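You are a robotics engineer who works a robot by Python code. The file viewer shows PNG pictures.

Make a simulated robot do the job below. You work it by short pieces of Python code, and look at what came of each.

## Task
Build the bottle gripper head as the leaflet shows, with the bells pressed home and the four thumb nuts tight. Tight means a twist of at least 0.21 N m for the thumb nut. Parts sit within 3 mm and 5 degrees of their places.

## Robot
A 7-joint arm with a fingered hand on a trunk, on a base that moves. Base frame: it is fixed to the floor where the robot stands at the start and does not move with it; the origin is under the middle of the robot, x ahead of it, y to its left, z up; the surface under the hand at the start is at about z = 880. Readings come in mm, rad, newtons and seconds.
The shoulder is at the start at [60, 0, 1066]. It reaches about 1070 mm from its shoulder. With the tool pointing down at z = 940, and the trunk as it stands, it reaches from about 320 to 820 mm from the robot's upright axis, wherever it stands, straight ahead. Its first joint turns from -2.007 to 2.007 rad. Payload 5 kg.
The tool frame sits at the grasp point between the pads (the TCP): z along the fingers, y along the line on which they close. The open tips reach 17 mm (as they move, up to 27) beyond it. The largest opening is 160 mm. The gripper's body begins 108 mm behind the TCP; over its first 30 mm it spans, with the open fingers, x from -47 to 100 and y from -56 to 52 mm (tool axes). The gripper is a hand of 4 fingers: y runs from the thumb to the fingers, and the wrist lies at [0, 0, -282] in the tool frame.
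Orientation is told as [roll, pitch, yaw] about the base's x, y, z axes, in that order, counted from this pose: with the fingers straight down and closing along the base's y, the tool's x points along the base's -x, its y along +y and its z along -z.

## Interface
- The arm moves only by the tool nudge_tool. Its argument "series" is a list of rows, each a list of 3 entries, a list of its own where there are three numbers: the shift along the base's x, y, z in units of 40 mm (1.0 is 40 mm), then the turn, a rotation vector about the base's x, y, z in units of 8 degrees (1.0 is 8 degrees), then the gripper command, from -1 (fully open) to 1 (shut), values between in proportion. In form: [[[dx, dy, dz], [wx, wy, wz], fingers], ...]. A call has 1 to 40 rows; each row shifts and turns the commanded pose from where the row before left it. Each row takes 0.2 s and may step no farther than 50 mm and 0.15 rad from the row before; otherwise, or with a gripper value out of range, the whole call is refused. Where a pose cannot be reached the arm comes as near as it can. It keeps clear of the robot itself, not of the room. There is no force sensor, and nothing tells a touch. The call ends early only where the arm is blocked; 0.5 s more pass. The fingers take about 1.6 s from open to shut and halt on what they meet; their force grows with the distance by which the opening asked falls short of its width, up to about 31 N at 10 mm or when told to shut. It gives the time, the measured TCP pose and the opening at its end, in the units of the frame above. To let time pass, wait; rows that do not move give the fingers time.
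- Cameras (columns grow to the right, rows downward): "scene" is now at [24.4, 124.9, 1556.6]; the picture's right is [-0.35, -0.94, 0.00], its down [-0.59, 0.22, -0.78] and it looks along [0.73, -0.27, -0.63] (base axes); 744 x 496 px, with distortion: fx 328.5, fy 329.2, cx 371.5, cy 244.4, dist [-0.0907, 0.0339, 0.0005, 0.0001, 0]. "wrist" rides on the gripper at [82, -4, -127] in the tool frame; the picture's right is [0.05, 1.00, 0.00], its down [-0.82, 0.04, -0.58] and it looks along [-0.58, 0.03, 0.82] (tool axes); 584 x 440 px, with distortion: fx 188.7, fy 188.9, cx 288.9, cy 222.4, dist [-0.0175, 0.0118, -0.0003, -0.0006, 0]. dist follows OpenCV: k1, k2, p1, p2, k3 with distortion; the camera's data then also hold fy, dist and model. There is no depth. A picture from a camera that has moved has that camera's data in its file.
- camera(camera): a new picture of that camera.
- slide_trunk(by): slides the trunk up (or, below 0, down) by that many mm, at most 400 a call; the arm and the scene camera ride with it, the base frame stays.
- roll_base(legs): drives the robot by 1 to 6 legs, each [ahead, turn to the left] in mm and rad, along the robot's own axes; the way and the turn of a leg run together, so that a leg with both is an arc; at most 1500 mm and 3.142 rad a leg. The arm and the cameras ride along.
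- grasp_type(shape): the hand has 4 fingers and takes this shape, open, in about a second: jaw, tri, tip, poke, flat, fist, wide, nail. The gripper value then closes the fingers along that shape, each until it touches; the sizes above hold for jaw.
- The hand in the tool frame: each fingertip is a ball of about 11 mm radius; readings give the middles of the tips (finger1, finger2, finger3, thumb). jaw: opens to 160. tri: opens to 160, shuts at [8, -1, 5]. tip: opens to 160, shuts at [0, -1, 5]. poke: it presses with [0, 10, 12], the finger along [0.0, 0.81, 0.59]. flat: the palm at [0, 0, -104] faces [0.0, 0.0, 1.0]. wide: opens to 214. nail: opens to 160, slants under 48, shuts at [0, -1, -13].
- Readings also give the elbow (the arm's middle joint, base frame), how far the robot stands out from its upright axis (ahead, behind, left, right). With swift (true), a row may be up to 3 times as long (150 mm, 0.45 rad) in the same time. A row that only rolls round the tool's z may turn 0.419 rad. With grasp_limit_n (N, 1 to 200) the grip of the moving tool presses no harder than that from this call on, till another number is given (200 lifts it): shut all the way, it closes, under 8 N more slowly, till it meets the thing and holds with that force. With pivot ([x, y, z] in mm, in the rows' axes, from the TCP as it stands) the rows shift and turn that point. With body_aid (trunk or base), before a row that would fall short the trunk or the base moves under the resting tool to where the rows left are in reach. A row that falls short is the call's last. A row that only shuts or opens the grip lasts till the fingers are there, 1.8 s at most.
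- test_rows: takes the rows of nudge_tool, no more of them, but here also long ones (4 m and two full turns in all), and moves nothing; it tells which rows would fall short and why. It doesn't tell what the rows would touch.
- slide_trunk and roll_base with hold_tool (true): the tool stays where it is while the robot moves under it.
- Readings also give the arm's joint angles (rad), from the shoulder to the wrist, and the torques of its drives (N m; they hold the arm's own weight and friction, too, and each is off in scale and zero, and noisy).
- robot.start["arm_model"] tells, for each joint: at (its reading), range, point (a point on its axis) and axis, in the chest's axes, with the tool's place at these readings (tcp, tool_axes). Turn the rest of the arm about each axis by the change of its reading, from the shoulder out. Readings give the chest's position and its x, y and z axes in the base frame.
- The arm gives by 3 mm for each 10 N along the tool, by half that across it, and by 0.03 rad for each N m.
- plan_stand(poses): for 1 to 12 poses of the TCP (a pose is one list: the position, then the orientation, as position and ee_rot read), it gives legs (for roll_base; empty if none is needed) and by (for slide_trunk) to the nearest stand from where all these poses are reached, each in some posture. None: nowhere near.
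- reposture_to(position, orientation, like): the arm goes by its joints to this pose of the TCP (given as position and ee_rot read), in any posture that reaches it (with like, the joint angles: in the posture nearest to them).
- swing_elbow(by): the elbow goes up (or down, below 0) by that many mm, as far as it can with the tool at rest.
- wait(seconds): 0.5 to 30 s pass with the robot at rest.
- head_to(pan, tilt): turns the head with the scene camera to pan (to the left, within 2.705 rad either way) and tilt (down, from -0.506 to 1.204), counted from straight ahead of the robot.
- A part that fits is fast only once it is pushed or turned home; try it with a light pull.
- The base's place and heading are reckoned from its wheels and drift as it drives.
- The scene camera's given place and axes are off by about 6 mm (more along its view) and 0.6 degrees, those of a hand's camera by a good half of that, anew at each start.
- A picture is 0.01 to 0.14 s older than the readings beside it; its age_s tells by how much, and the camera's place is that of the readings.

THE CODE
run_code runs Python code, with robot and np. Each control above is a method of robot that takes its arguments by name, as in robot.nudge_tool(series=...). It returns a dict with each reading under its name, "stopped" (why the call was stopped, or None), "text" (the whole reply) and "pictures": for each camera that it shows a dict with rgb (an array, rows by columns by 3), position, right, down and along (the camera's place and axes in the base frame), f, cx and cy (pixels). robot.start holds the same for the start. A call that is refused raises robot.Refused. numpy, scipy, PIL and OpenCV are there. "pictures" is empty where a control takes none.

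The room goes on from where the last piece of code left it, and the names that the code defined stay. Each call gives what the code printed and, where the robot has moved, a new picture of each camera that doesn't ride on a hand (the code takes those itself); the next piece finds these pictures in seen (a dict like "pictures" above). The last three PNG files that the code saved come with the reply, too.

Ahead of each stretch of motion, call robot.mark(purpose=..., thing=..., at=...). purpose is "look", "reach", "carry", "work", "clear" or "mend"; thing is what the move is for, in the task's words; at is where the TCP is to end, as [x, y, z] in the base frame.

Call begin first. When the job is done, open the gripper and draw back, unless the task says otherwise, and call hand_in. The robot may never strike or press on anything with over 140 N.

Request:
begin()

```text
The code runs in /workdir/runs/start0.
time_s: 0.0
position: [335.9, -304.8, 1103.4]
ee_rot: [-0.001, 0.0, -0.001]
grip_width: 160.0
shape: jaw
fingertips: [[29.9, 90.1, 6.7], [0.2, 89.9, 7.3], [-29.9, 89.8, 6.7], [0.0, -92.2, 4.6]]
joint angles: [1.114, -0.045, 0.269, 1.892, -0.44, 1.541, -2.871]
joint torques: [-0.39, -11.92, -0.66, -8.63, -0.04, 0.13, -0.02]
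elbow: [78.9, -14.8, 1451.9]
trunk travel left (down, up): [-675.0, 315.0]
robot x, y, heading: [2.4, 2.7, -0.001]
stands out: [397.0, 302.0, 345.0, 413.0]
chest position: [0.3, 0.5, 1067.0]
chest axes: [[1.0, 0.0, 0.0], [0.0, 1.0, 0.0], [0.0, 0.0, 1.0]]
head pan, tilt: [-0.358, 0.684]
at 0 s; pictures: scene
```

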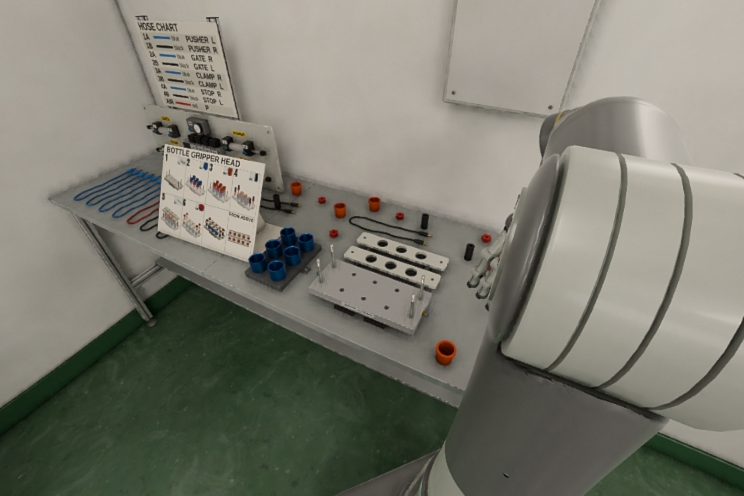

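```python
import numpy as np, cv2, json
from PIL import Image
s=robot.start
print(s.keys())
print(s['arm_model'])
p=s['pictures']['scene']
print({k:v for k,v in p.items() if k!='rgb'})
def save(a,name,box=None,sc=1):
    im=Image.fromarray(a)
    if box: im=im.crop(box)
    if sc!=1: im=im.resize((int(im.width*sc),int(im.height*sc)),Image.LANCZOS)
    im.save(name)
save(p['rgb'],'a.png',(150,135,280,265),8)
save(p['rgb'],'b.png',(230,170,520,380),5)
w=robot.camera(camera='wrist')
print({k:v for k,v in w['pictures']['wrist'].items() if k!='rgb'})
save(w['pictures']['wrist']['rgb'],'c.png',None,2)
```

```text
dict_keys(['stopped', 'text', 'time_s', 'position', 'ee_rot', 'grip_width', 'shape', 'fingertips', 'joint angles', 'joint torques', 'elbow', 'trunk travel left (down, up)', 'robot x, y, heading', 'stands out', 'chest position', 'chest axes', 'head pan, tilt', 'pictures', 'arm_model'])
{'at': [1.11387, -0.04573, 0.26843, 1.89159, -0.43947, 1.54025, -2.87176], 'range': [[-1.95477, 1.95477], [-0.31416, 2.70526], [-2.56563, 2.56563], [0.03491, 2.56563], [-2.86234, 2.86234], [-2.86234, 2.86234], [-3.00197, 3.00197]], 'point': [[60.0, 0.0, -99.9], [60.0, 0.0, 0.1], [57.6, 4.8, 116.0], [78.4, -13.6, 388.3], [165.8, -112.3, 392.0], [335.7, -305.4, 319.0], [335.7, -305.4, 249.0]], 'axis': [[0.0, 0.0, -1.0], [0.8974, 0.4411, 0.0], [-0.0202, 0.0411, 0.999], [0.7485, 0.6631, -0.0121], [0.6354, -0.7223, -0.2731], [0.8344, 0.2308, -0.5005], [-0.0003, -0.0002, -1.0]], 'slides': [False, False, False, False, False, False, False], 'tcp': [335.6, -305.4, 37.2], 'tool_axes': [[-1.0, -0.0001, 0.0003], [-0.0001, 1.0, -0.0002], [-0.0003, -0.0002, -1.0]]}
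{'position': array([  24.4,  124.9, 1556.6]), 'right': array([-0.351 , -0.9364,  0.    ]), 'down': array([-0.5914,  0.2217, -0.7753]), 'along': array([ 0.726 , -0.2721, -0.6316]), 'f': 328.5, 'cx': 371.5, 'cy': 244.4, 'fy': 329.2, 'dist': array([-0.0907,  0.0339,  0.0005,  0.0001,  0.    ]), 'model': 'radial', 'age_s': 0.041}
{'position': array([ 253.7, -308.7, 1230.9]), 'right': array([-0.0504,  0.9988, -0.001 ]), 'down': array([0.816 , 0.0418, 0.5766]), 'along': array([ 0.5759,  0.0282, -0.8171]), 'f': 188.7, 'cx': 288.9, 'cy': 222.4, 'fy': 188.9, 'dist': array([-0.0175,  0.0118, -0.0003, -0.0006,  0.    ]), 'model': 'radial', 'age_s': 0.049}
at 0 s; pictures: a.png, b.png, c.png
```

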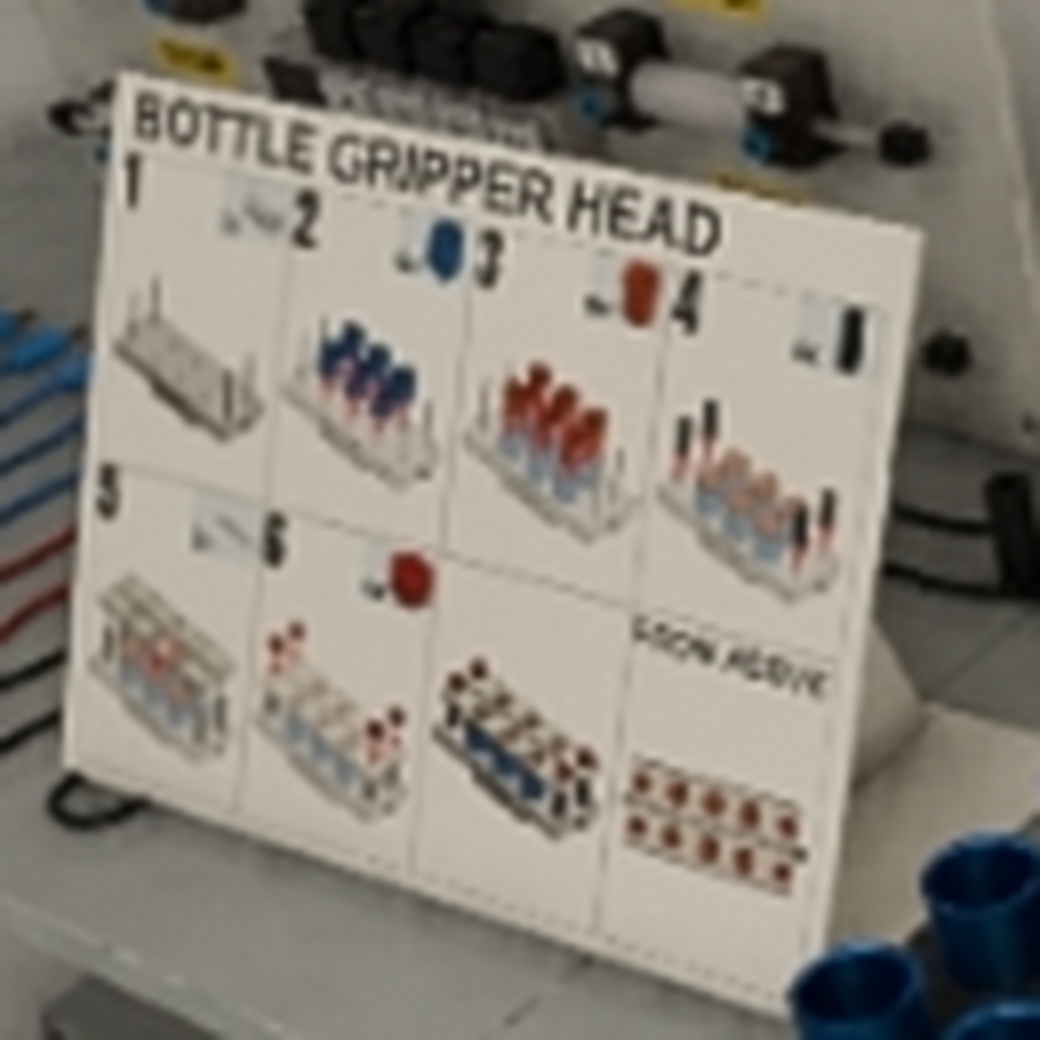

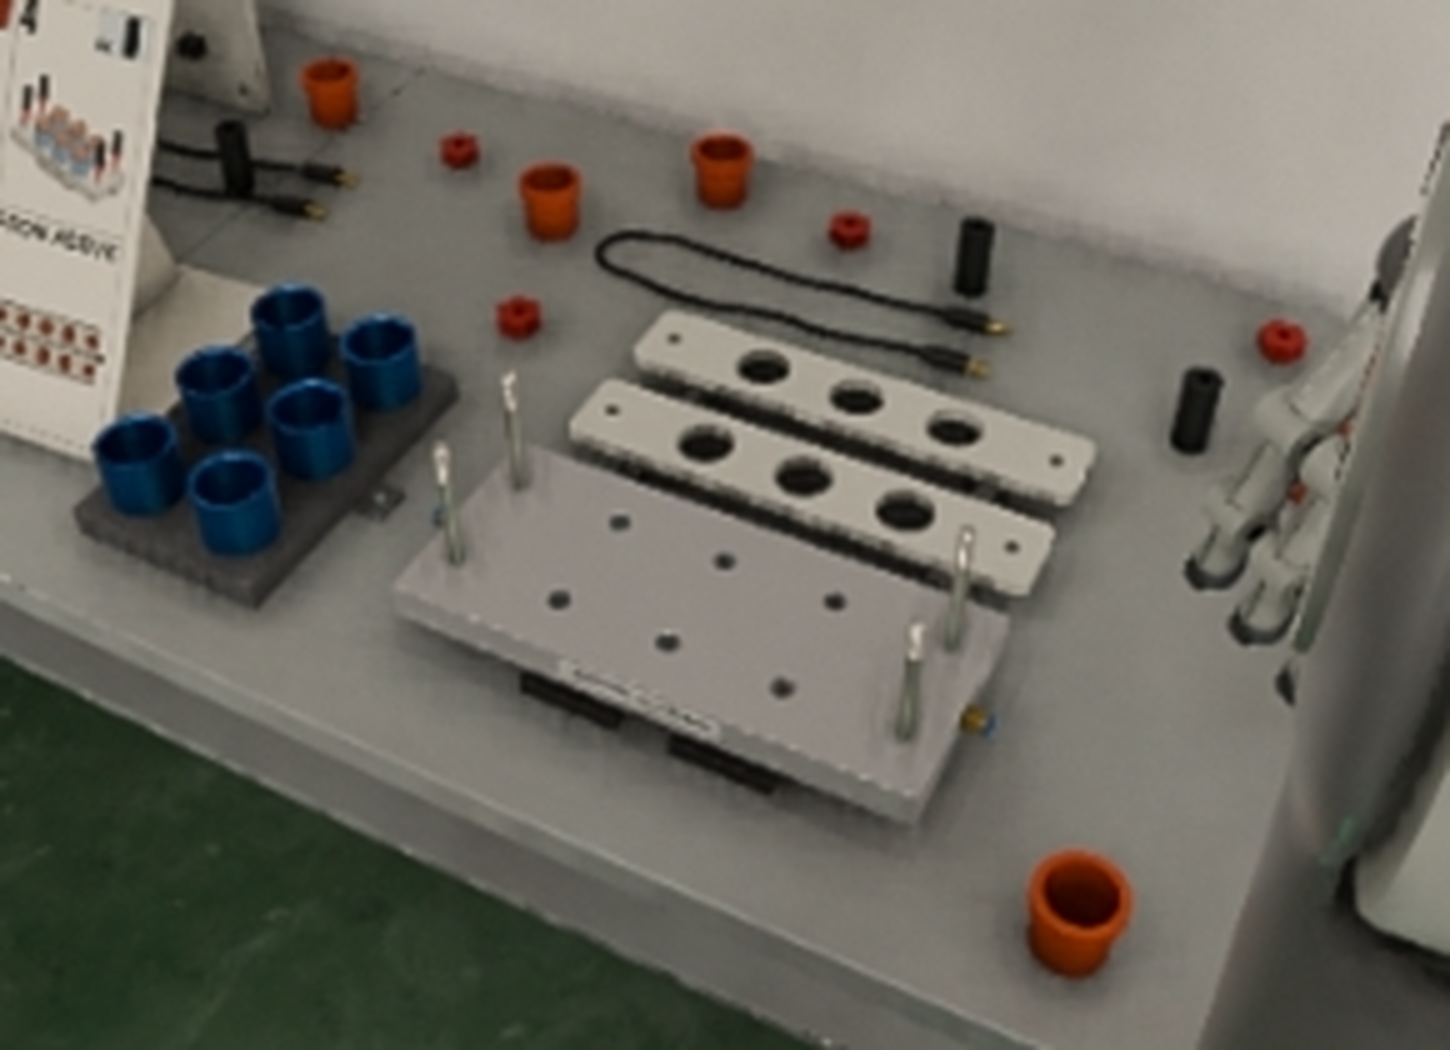

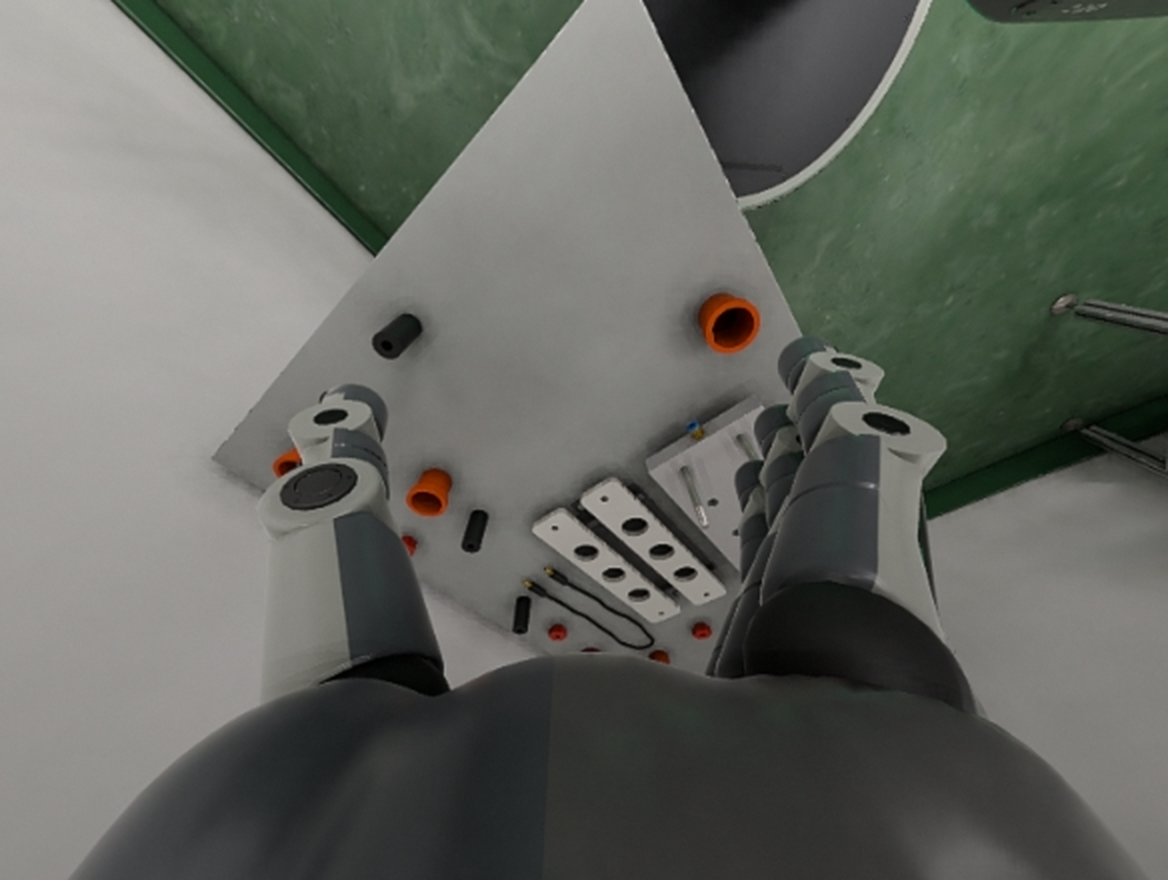

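```python
def K(p): return np.array([[p['f'],0,p['cx']],[0,p.get('fy',p['f']),p['cy']],[0,0,1.]])
def Rc(p):
    R=np.array([p['right'],p['down'],p['along']],float)
    u,_,vt=np.linalg.svd(R); return u@vt
def ray(p,uv):
    uv=np.array(uv,float).reshape(-1,1,2)
    n=cv2.undistortPointsIter(uv,K(p),np.array(p['dist'],float),None,None,(3,50,1e-9)).reshape(-1,2)
    d=np.c_[n,np.ones(len(n))]@Rc(p)
    return d/np.linalg.norm(d,axis=1)[:,None]
def bp(p,uv,z):
    d=ray(p,uv); o=np.array(p['position'],float)
    r=o+d*((z-o[2])/d[:,2])[:,None]
    return r[0] if np.ndim(uv)==1 else r
def proj(p,P):
    P=np.array(P,float); one=P.ndim==1
    Q=(P.reshape(-1,3)-p['position'])@Rc(p).T
    uv,_=cv2.projectPoints(Q,np.zeros(3),np.zeros(3),K(p),np.array(p['dist'],float))
    uv=uv.reshape(-1,2); return uv[0] if one else uv
def avg(cam,n=8):
    ps=[robot.camera(camera=cam)['pictures'][cam] for i in range(n)]
    q=dict(ps[-1]); q['rgb']=np.clip(np.mean([x['rgb'].astype(float) for x in ps],0),0,255).round().astype(np.uint8); return q
S0=avg('scene',10); W0=avg('wrist',6)
print(robot.camera(camera='scene')['time_s'])
def ortho(p,z,x0,x1,y0,y1,res=1.0):
    # picture: up = +x, left = +y
    xs=np.arange(x1,x0,-res); ys=np.arange(y1,y0,-res)
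    X,Y=np.meshgrid(xs,ys,indexing='ij')
    P=np.c_[X.ravel(),Y.ravel(),np.full(X.size,z)]
    Q=(P-p['position'])@Rc(p).T
    x=Q[:,0]/Q[:,2]; y=Q[:,1]/Q[:,2]; k1,k2,p1,p2,k3=p['dist']; r2=x*x+y*y
    f=1+k1*r2+k2*r2*r2
    u=p['f']*(x*f+2*p1*x*y+p2*(r2+2*x*x))+p['cx']; v=p['fy']*(y*f+p1*(r2+2*y*y)+2*p2*x*y)+p['cy']
    u[Q[:,2]<=0]=-99
    return cv2.remap(p['rgb'],u.reshape(X.shape).astype(np.float32),v.reshape(X.shape).astype(np.float32),cv2.INTER_CUBIC)
def grid(img,x1,y1,res,step=100):
    img=img.copy(); h,w=img.shape[:2]
    for x in range(int(np.floor(x1/step))*step,int(x1-h*res),-step):
        r=int(round((x1-x)/res)); cv2.line(img,(0,r),(w,r),(255,255,0),1); cv2.putText(img,str(x),(2,r-2),0,0.45,(255,255,0),1)
    for y in range(int(np.floor(y1/step))*step,int(y1-w*res),-step):
        c=int(round((y1-y)/res)); cv2.line(img,(c,0),(c,h),(255,255,0),1); cv2.putText(img,str(y),(c+2,12),0,0.45,(255,255,0),1)
    return img
save(grid(ortho(S0,880,0,1300,-800,700,1.0),1300,700,1.0),'a.png')
save(grid(ortho(W0,880,0,1300,-800,700,1.0),1300,700,1.0),'b.png')
save(S0['rgb'],'c.png',(150,135,280,265),9)
```

```text
Traceback (most recent call last):
  File "code2", line 24, in <module>
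    print(robot.camera(camera='scene')['time_s'])
          ~~~~~~~~~~~~~~~~~~~~~~~~~~~~^^^^^^^^^^
KeyError: 'time_s'
at 0 s; pictures: none, as the robot has not moved
```

```python
def ortho(p,z,x0,x1,y0,y1,res=1.0):
    xs=np.arange(x1,x0,-res); ys=np.arange(y1,y0,-res)
    X,Y=np.meshgrid(xs,ys,indexing='ij')
    P=np.c_[X.ravel(),Y.ravel(),np.full(X.size,z)]
    return sample(p,P,X.shape)
def sample(p,P,shape):
    Q=(P-p['position'])@Rc(p).T
    x=Q[:,0]/Q[:,2]; y=Q[:,1]/Q[:,2]; k1,k2,p1,p2,k3=p['dist']; r2=x*x+y*y
    f=1+k1*r2+k2*r2*r2
    u=p['f']*(x*f+2*p1*x*y+p2*(r2+2*x*x))+p['cx']; v=p['fy']*(y*f+p1*(r2+2*y*y)+2*p2*x*y)+p['cy']
    u[Q[:,2]<=0]=-99
    return cv2.remap(p['rgb'],u.reshape(shape).astype(np.float32),v.reshape(shape).astype(np.float32),cv2.INTER_CUBIC)
def grid(img,x1,y1,res,step=100):
    img=img.copy(); h,w=img.shape[:2]
    for x in range(int(np.floor(x1/step))*step,int(x1-h*res),-step):
        r=int(round((x1-x)/res)); cv2.line(img,(0,r),(w,r),(255,255,0),1); cv2.putText(img,str(x),(2,r-2),0,0.45,(255,255,0),1)
    for y in range(int(np.floor(y1/step))*step,int(y1-w*res),-step):
        c=int(round((y1-y)/res)); cv2.line(img,(c,0),(c,h),(255,255,0),1); cv2.putText(img,str(y),(c+2,12),0,0.45,(255,255,0),1)
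    return img
save(grid(ortho(S0,880,0,1300,-800,700,1.0),1300,700,1.0),'a.png')
save(grid(ortho(W0,880,0,1300,-800,700,1.0),1300,700,1.0),'b.png')
save(S0['rgb'],'c.png',(150,135,280,265),9)
```

```text
at 0 s; pictures: a.png, b.png, c.png
```

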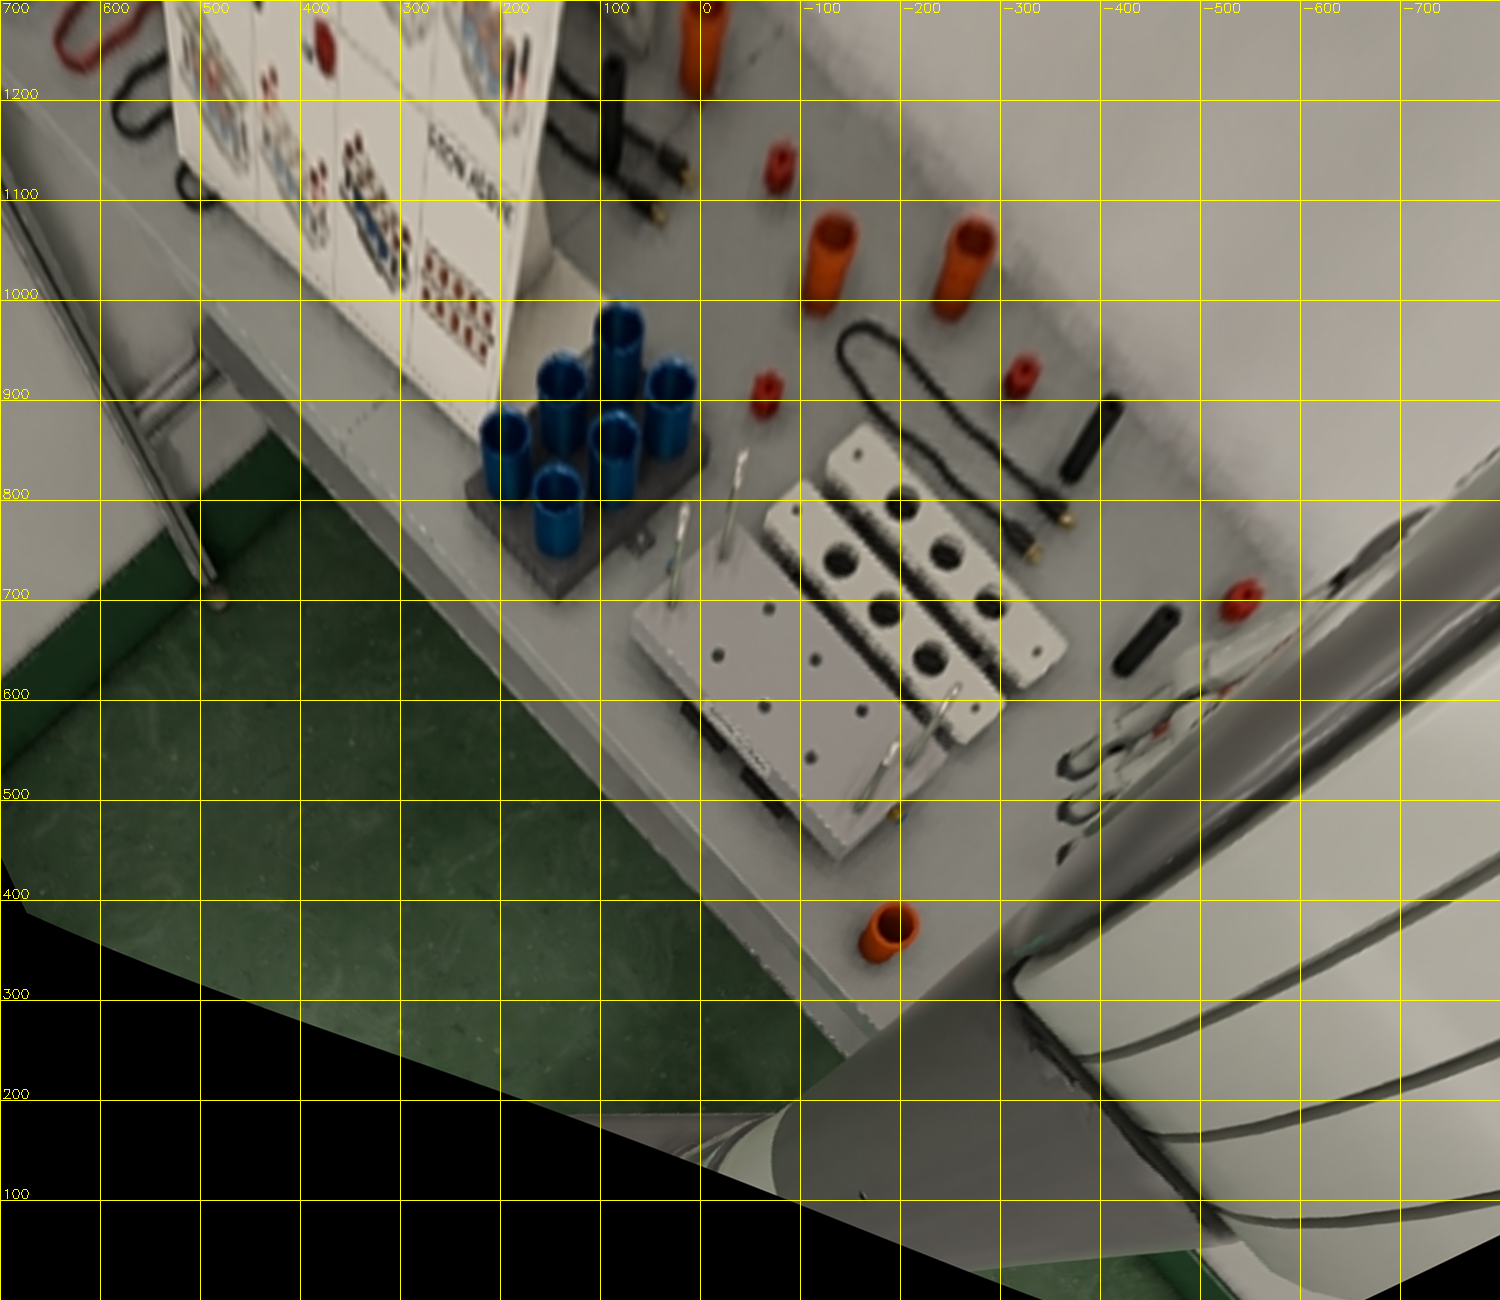

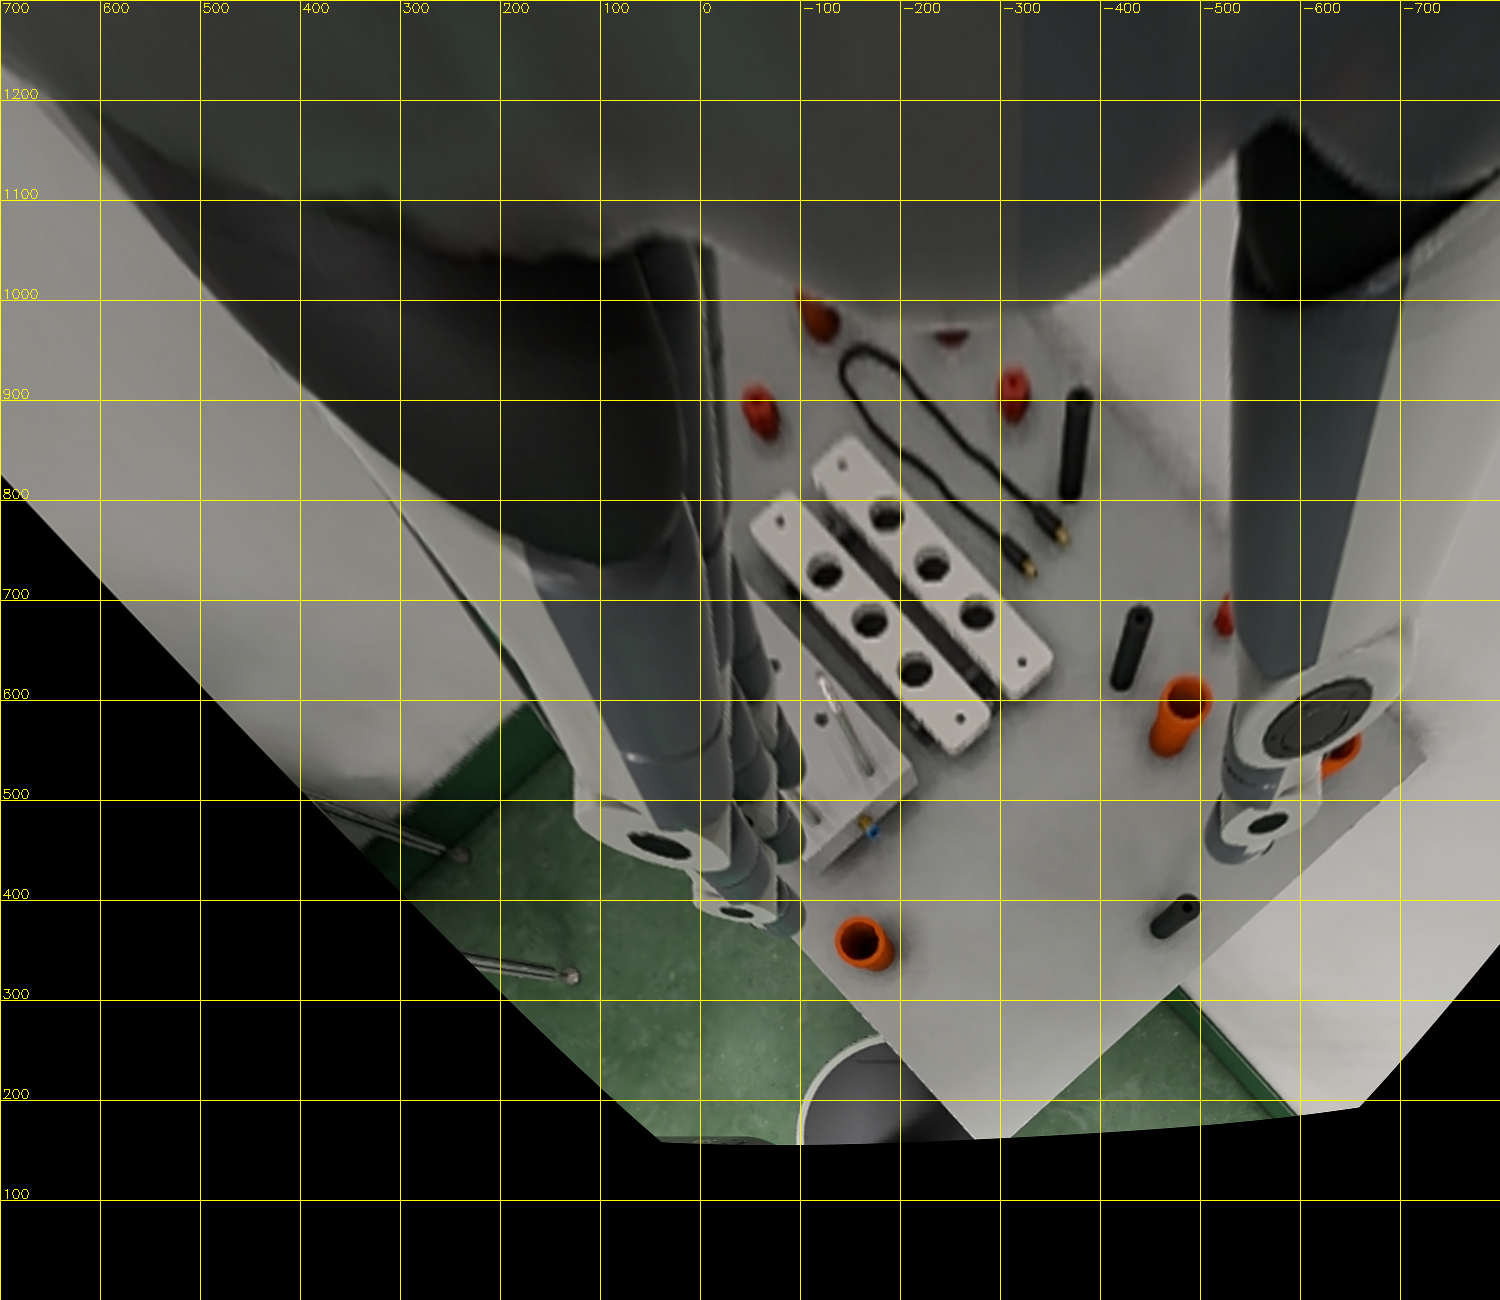

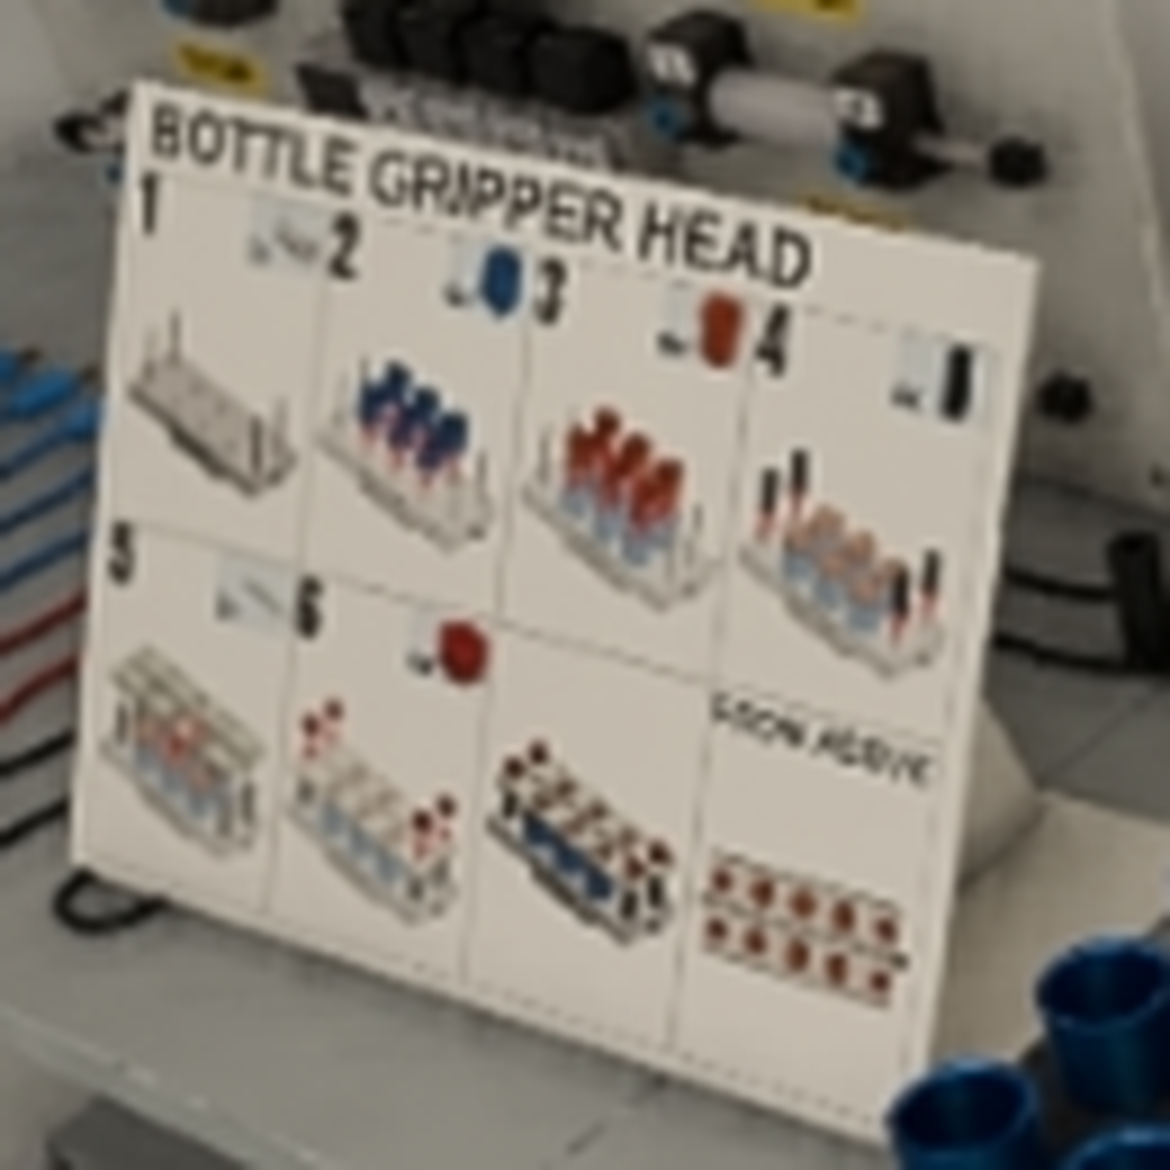

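```python
save(S0['rgb'],'a.png',(30,160,260,350),6)
save(W0['rgb'],'b.png',(270,0,584,300),4)
save(S0['rgb'],'c.png',(300,330,560,496),5)
def tri(obs):
    A=np.zeros((3,3)); b=np.zeros(3)
    for p,uv in obs:
        d=ray(p,uv)[0]; M=np.eye(3)-np.outer(d,d); A+=M; b+=M@p['position']
    X=np.linalg.solve(A,b)
    return X,[np.round(proj(p,X)-uv,1) for p,uv in obs]
print(tri([(S0,(230+1000/5,170+326/5)),(W0,(528/2,583/2))]))
print(tri([(S0,(230+980/5,170+368/5)),(W0,(549/2,571/2))]))
print(tri([(S0,(230+1056/5,170+461/5)),(W0,(555/2,528/2))]))
print(tri([(S0,(230+1011/5,170+546/5)),(W0,(604/2,499/2))]))
print(tri([(S0,(230+1080/5,170+896/5)),(W0,(730/2,324/2))]))
```

```text
(array([ 766.12947894, -361.38368242,  884.88965972]), [array([-0.2,  1.5]), array([-0.6,  1.7])])
(array([ 732.47614593, -328.79542165,  885.18101661]), [array([-0.1,  1.2]), array([-0.4,  1.3])])
(array([ 622.81978313, -320.45247297,  900.15324284]), [array([0.1, 1.2]), array([-0.3,  1.4])])
(array([ 570.10167926, -261.9571586 ,  899.43783683]), [array([0.2, 1.3]), array([-0.2,  1.6])])
(array([ 349.26804806, -176.38997887,  918.21887371]), [array([1.1, 1.5]), array([0.2, 2.4])])
at 0 s; pictures: a.png, b.png, c.png
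```

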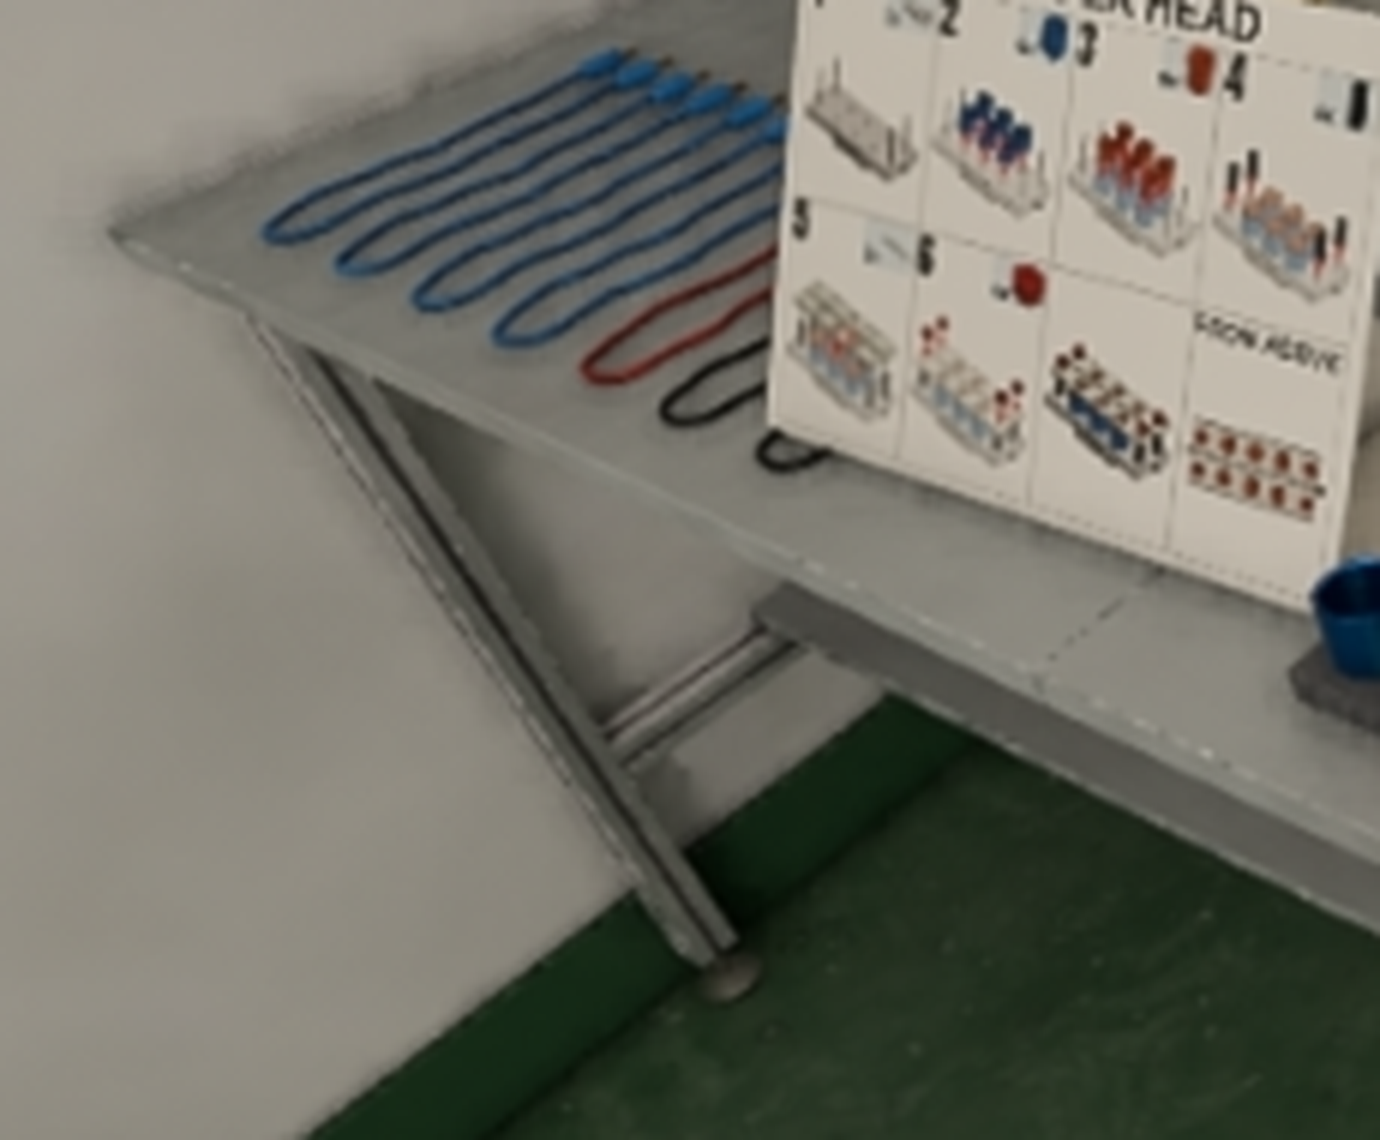

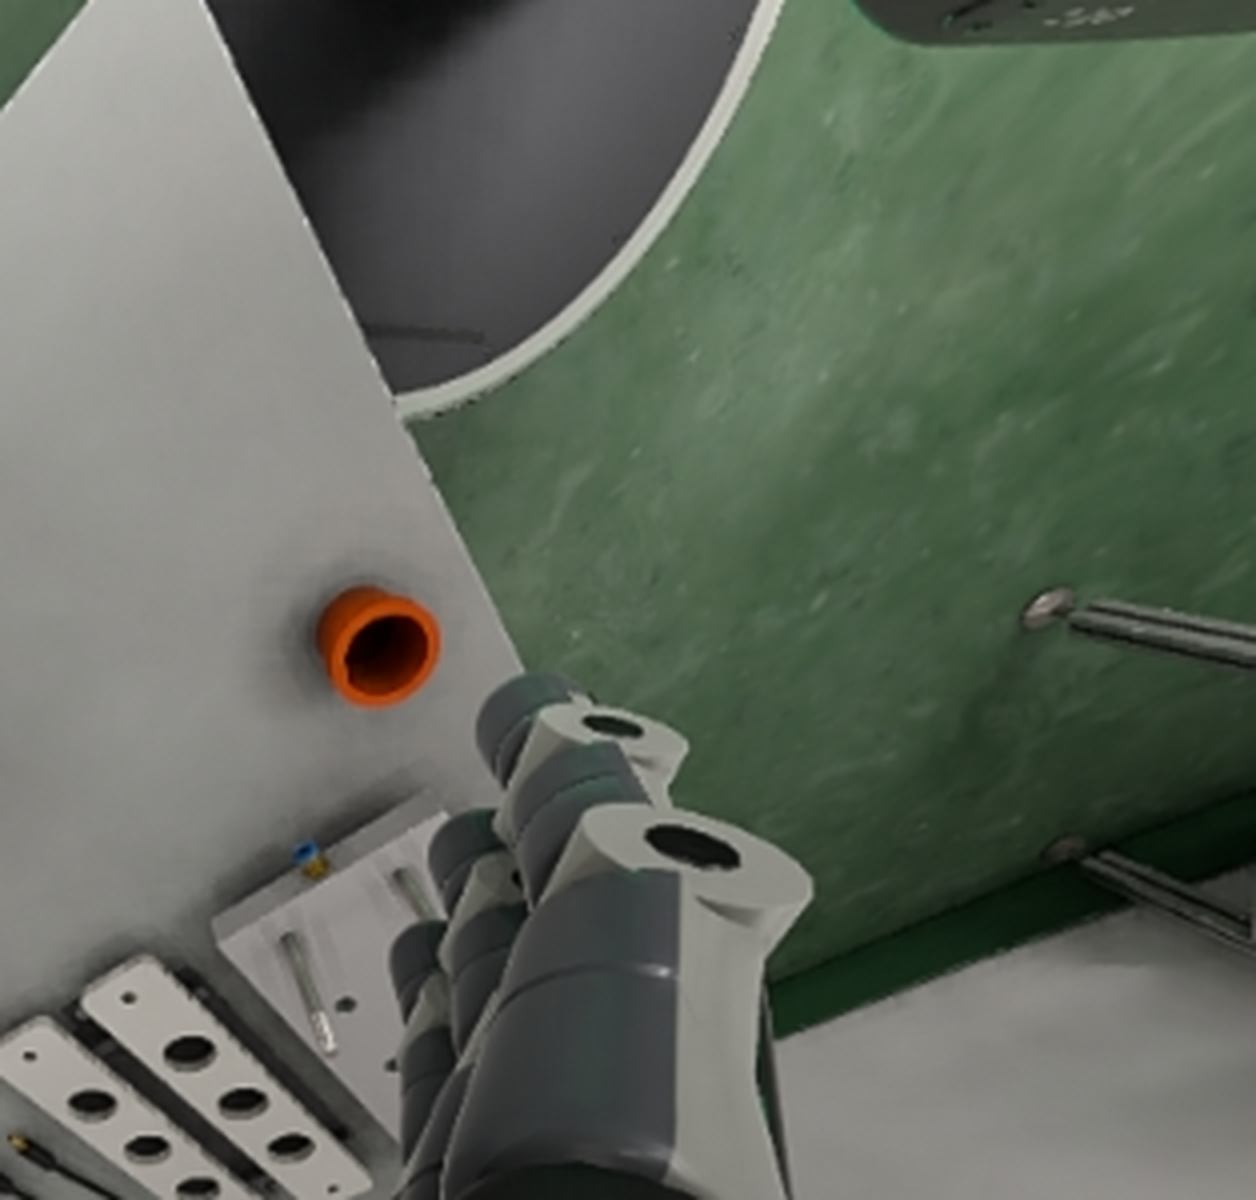

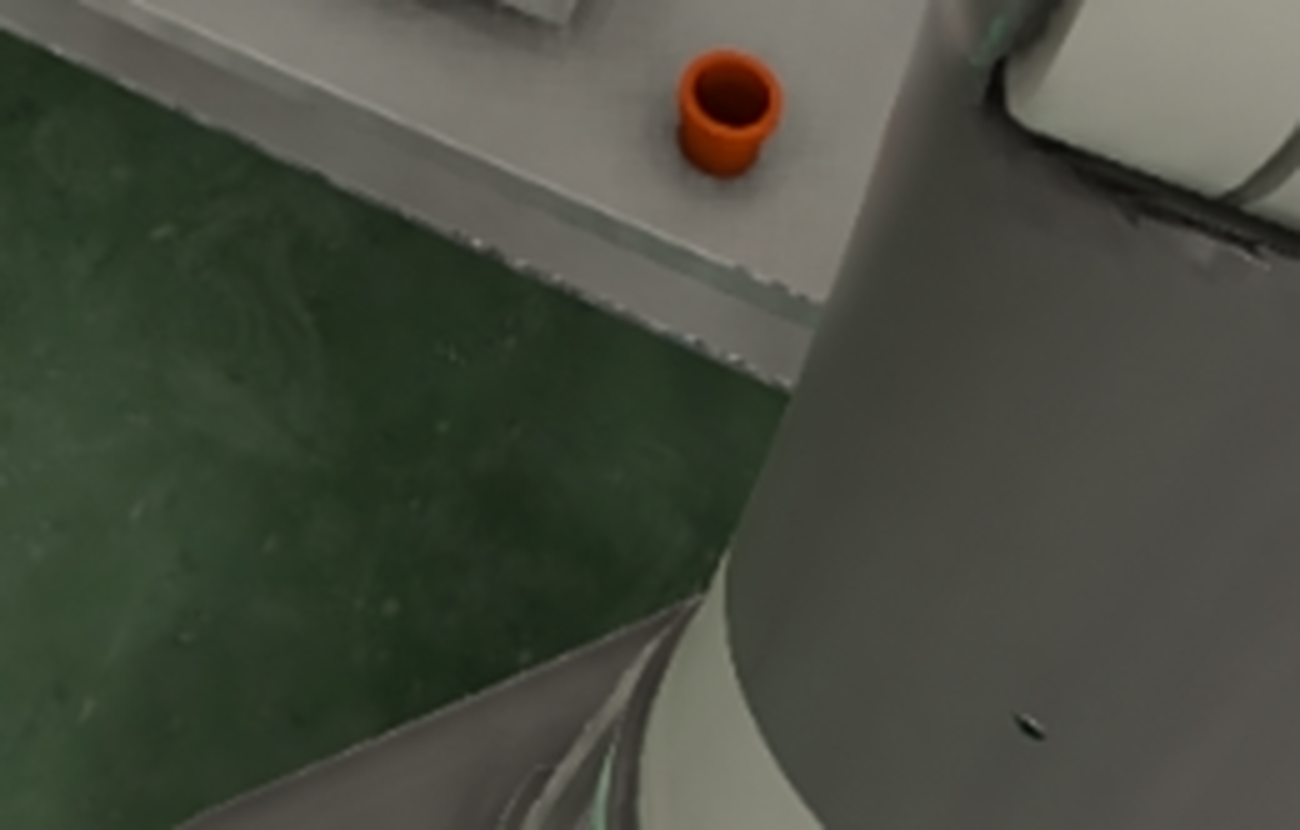

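```python
from scipy.optimize import least_squares
from scipy.spatial.transform import Rotation as Rot
np.set_printoptions(precision=2,suppress=True,linewidth=160)
# bench edge
e=bp(S0,[(48.3,198.8),(30+1040/6,160+680/6),(300+150/5,330+2/5),(300+820/5,330+303/5)],880); print(e)
ew=bp(W0,[(270+205/4,0),(270+400/4,410/4),(270+525/4,670/4),(107,229),(187,128),(292,0)],880); print(ew)
d=e[1]-e[3]; ang=np.arctan2(d[1],d[0]); print(np.degrees(ang))
U=np.array([np.cos(ang),np.sin(ang),0]); V=np.array([np.sin(ang),-np.cos(ang),0])
uv=lambda P: np.stack([np.array(P)@U,np.array(P)@V,np.array(P)[...,2]],-1)
print(uv(e),uv(ew))
print('wall',uv(bp(S0,[(230+420/5,170+65/5),(230+1340/5,170+315/5)],880)), uv(bp(W0,[(214,292),(270,325)],880)))
print('leg',uv(bp(S0,(151.5,323),0)))
bl=bp(S0,(157.9,230.9),882); b2=bp(S0,(150+890/9,135+1140/9),882); print('leaf',uv(bl),uv(b2))
ax=(b2-bl)/np.linalg.norm(b2-bl)
r=ray(S0,(164.8,144.1))[0]; t=((bl-S0['position'])@ax)/(r@ax); tl=S0['position']+r*t; print(uv(tl))
r=ray(S0,(265.3,163.9))[0]; t=(tl[2]-S0['position'][2])/r[2]; tr=S0['position']+r*t; print(uv(tr))
print('panel',uv(bp(S0,[(230+268/5,170+110/5),(230+170/5,170+90/5)],880)))
am=robot.start['arm_model']
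q0=np.array(am['at']); PT=np.array(am['point']); AX=np.array(am['axis']); AX/=np.linalg.norm(AX,axis=1)[:,None]; RNG=np.array(am['range'])
def fk(q,all=False):
    R=np.eye(3); t=np.zeros(3); pts=[];axs=[]
    for i in range(7):
        pts.append(R@PT[i]+t); axs.append(R@AX[i])
        Ri=Rot.from_rotvec(AX[i]*(q[i]-q0[i])).as_matrix()
        t=t+R@(PT[i]-Ri@PT[i]); R=R@Ri
    p=R@np.array(am['tcp'])+t; Rt=R@np.array(am['tool_axes']).T
    return (p,Rt,np.array(pts),np.array(axs)) if all else (p,Rt)
for j4 in [0.035,0.2,0.4,0.6,1,2,2.3,2.56]:
    q=q0.copy(); q[3]=j4; o=fk(q,True); print(j4,np.linalg.norm(o[2][5]-o[2][1]))
print(fk(np.array([0,0,0,1.57,0,1.57,0])))
```

```text
[[1569.6  1007.89  880.  ]
 [ 851.11  354.97  880.  ]
 [ 522.43   48.29  880.  ]
 [ 269.31 -178.51  880.  ]]
[[ 161.36 -273.24  880.  ]
 [ 263.45 -180.29  880.  ]
 [ 363.01  -90.05  880.  ]
 [ 541.94 -722.03  880.  ]
 [ 315.09 -478.28  880.  ]
 [ 163.13 -309.58  880.  ]]
42.519270361095025
[[1838.05  317.93  880.  ]
 [ 867.21  313.58  880.  ]
 [ 417.69  317.49  880.  ]
 [  77.85  313.58  880.  ]] [[-65.74 310.44 880.  ]
 [ 72.33 310.94 880.  ]
 [206.7  311.71 880.  ]
 [-88.54 898.44 880.  ]
 [-91.   565.47 880.  ]
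 [-88.99 338.42 880.  ]]
wall [[884.53 922.64 880.  ]
 [117.39 918.33 880.  ]] [[224.05 903.71 880.  ]
 [483.45 908.84 880.  ]]
leg [1805.79  369.45    0.  ]
leaf [1188.84  386.82  882.  ] [777.29 415.94 882.  ]
[1199.51  537.62 1144.2 ]
[ 773.68  565.32 1144.2 ]
panel [[ 953.53  804.31  880.  ]
 [1050.09  794.04  880.  ]]
0.035 781.3015663589672
0.2 784.0352903271812
0.4 780.2000902649219
0.6 768.5699015346664
1 722.466215971727
2 488.028159250094
2.3 390.859089335008
2.56 299.46937543444676
(array([563.57, 121.88, 182.98]), array([[ 0.43,  0.87,  0.25],
       [ 0.75, -0.5 ,  0.43],
       [ 0.5 ,  0.  , -0.87]]))
at 0 s; pictures: none, as the robot has not moved
```

```python
robot.mark(purpose="reach",thing="bells and base plate",at=[361,-207,1103])
r=robot.roll_base(legs=[[0,1.012],[265,0],[250,-1.841]])
print(r['text'])
robot.mark(purpose="look",thing="leaflet and parts",at=r['position'])
r=robot.head_to(pan=0.12,tilt=0.85)
print(r['text'])
S1=avg('scene',8); W1=avg('wrist',6)
save(S1['rgb'],'a.png',None,2); save(W1['rgb'],'b.png',None,2)
```

```text
time_s: 6.0
position: [438.2, -120.6, 1103.8]
ee_rot: [-0.001, 0.002, 0.47]
grip_width: 160.0
shape: jaw
fingertips: [[30.5, 89.6, 6.1], [0.1, 89.6, 6.0], [-30.0, 90.7, 5.8], [0.0, -92.2, 4.6]]
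joint angles: [1.114, -0.045, 0.269, 1.892, -0.44, 1.541, -2.871]
joint torques: [-0.24, -11.89, -0.56, -8.77, -0.07, 0.13, -0.05]
elbow: [75.0, 23.5, 1455.0]
trunk travel left (down, up): [-675.0, 315.0]
robot x, y, heading: [-2.5, -1.7, 0.47]
stands out: [398.0, 302.0, 345.0, 413.0]
chest position: [0.3, 0.5, 1067.0]
chest axes: [[0.8916, 0.4529, 0.0], [-0.4529, 0.8916, 0.0], [0.0, 0.0, 1.0]]
head pan, tilt: [-0.358, 0.684]
stopped in leg 1: the robot was blocked (the scanner: something stands in the base's way); the commanded pose is now the measured one
time_s: 7.3
position: [438.2, -120.6, 1103.8]
ee_rot: [-0.001, 0.002, 0.47]
grip_width: 160.0
shape: jaw
fingertips: [[30.5, 89.6, 6.1], [0.1, 89.6, 6.0], [-30.0, 90.7, 5.8], [0.0, -92.2, 4.6]]
joint angles: [1.114, -0.045, 0.269, 1.892, -0.44, 1.541, -2.871]
joint torques: [-0.24, -12.14, -0.54, -8.84, -0.06, 0.12, -0.01]
elbow: [75.0, 23.5, 1455.0]
trunk travel left (down, up): [-675.0, 315.0]
robot x, y, heading: [-2.5, -1.7, 0.47]
stands out: [398.0, 302.0, 345.0, 413.0]
chest position: [0.3, 0.5, 1067.0]
chest axes: [[0.8915, 0.453, 0.0], [-0.453, 0.8915, 0.0], [0.0, 0.0, 1.0]]
head pan, tilt: [0.12, 0.852]
at 7 s; pictures: scene, a.png, b.png
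```

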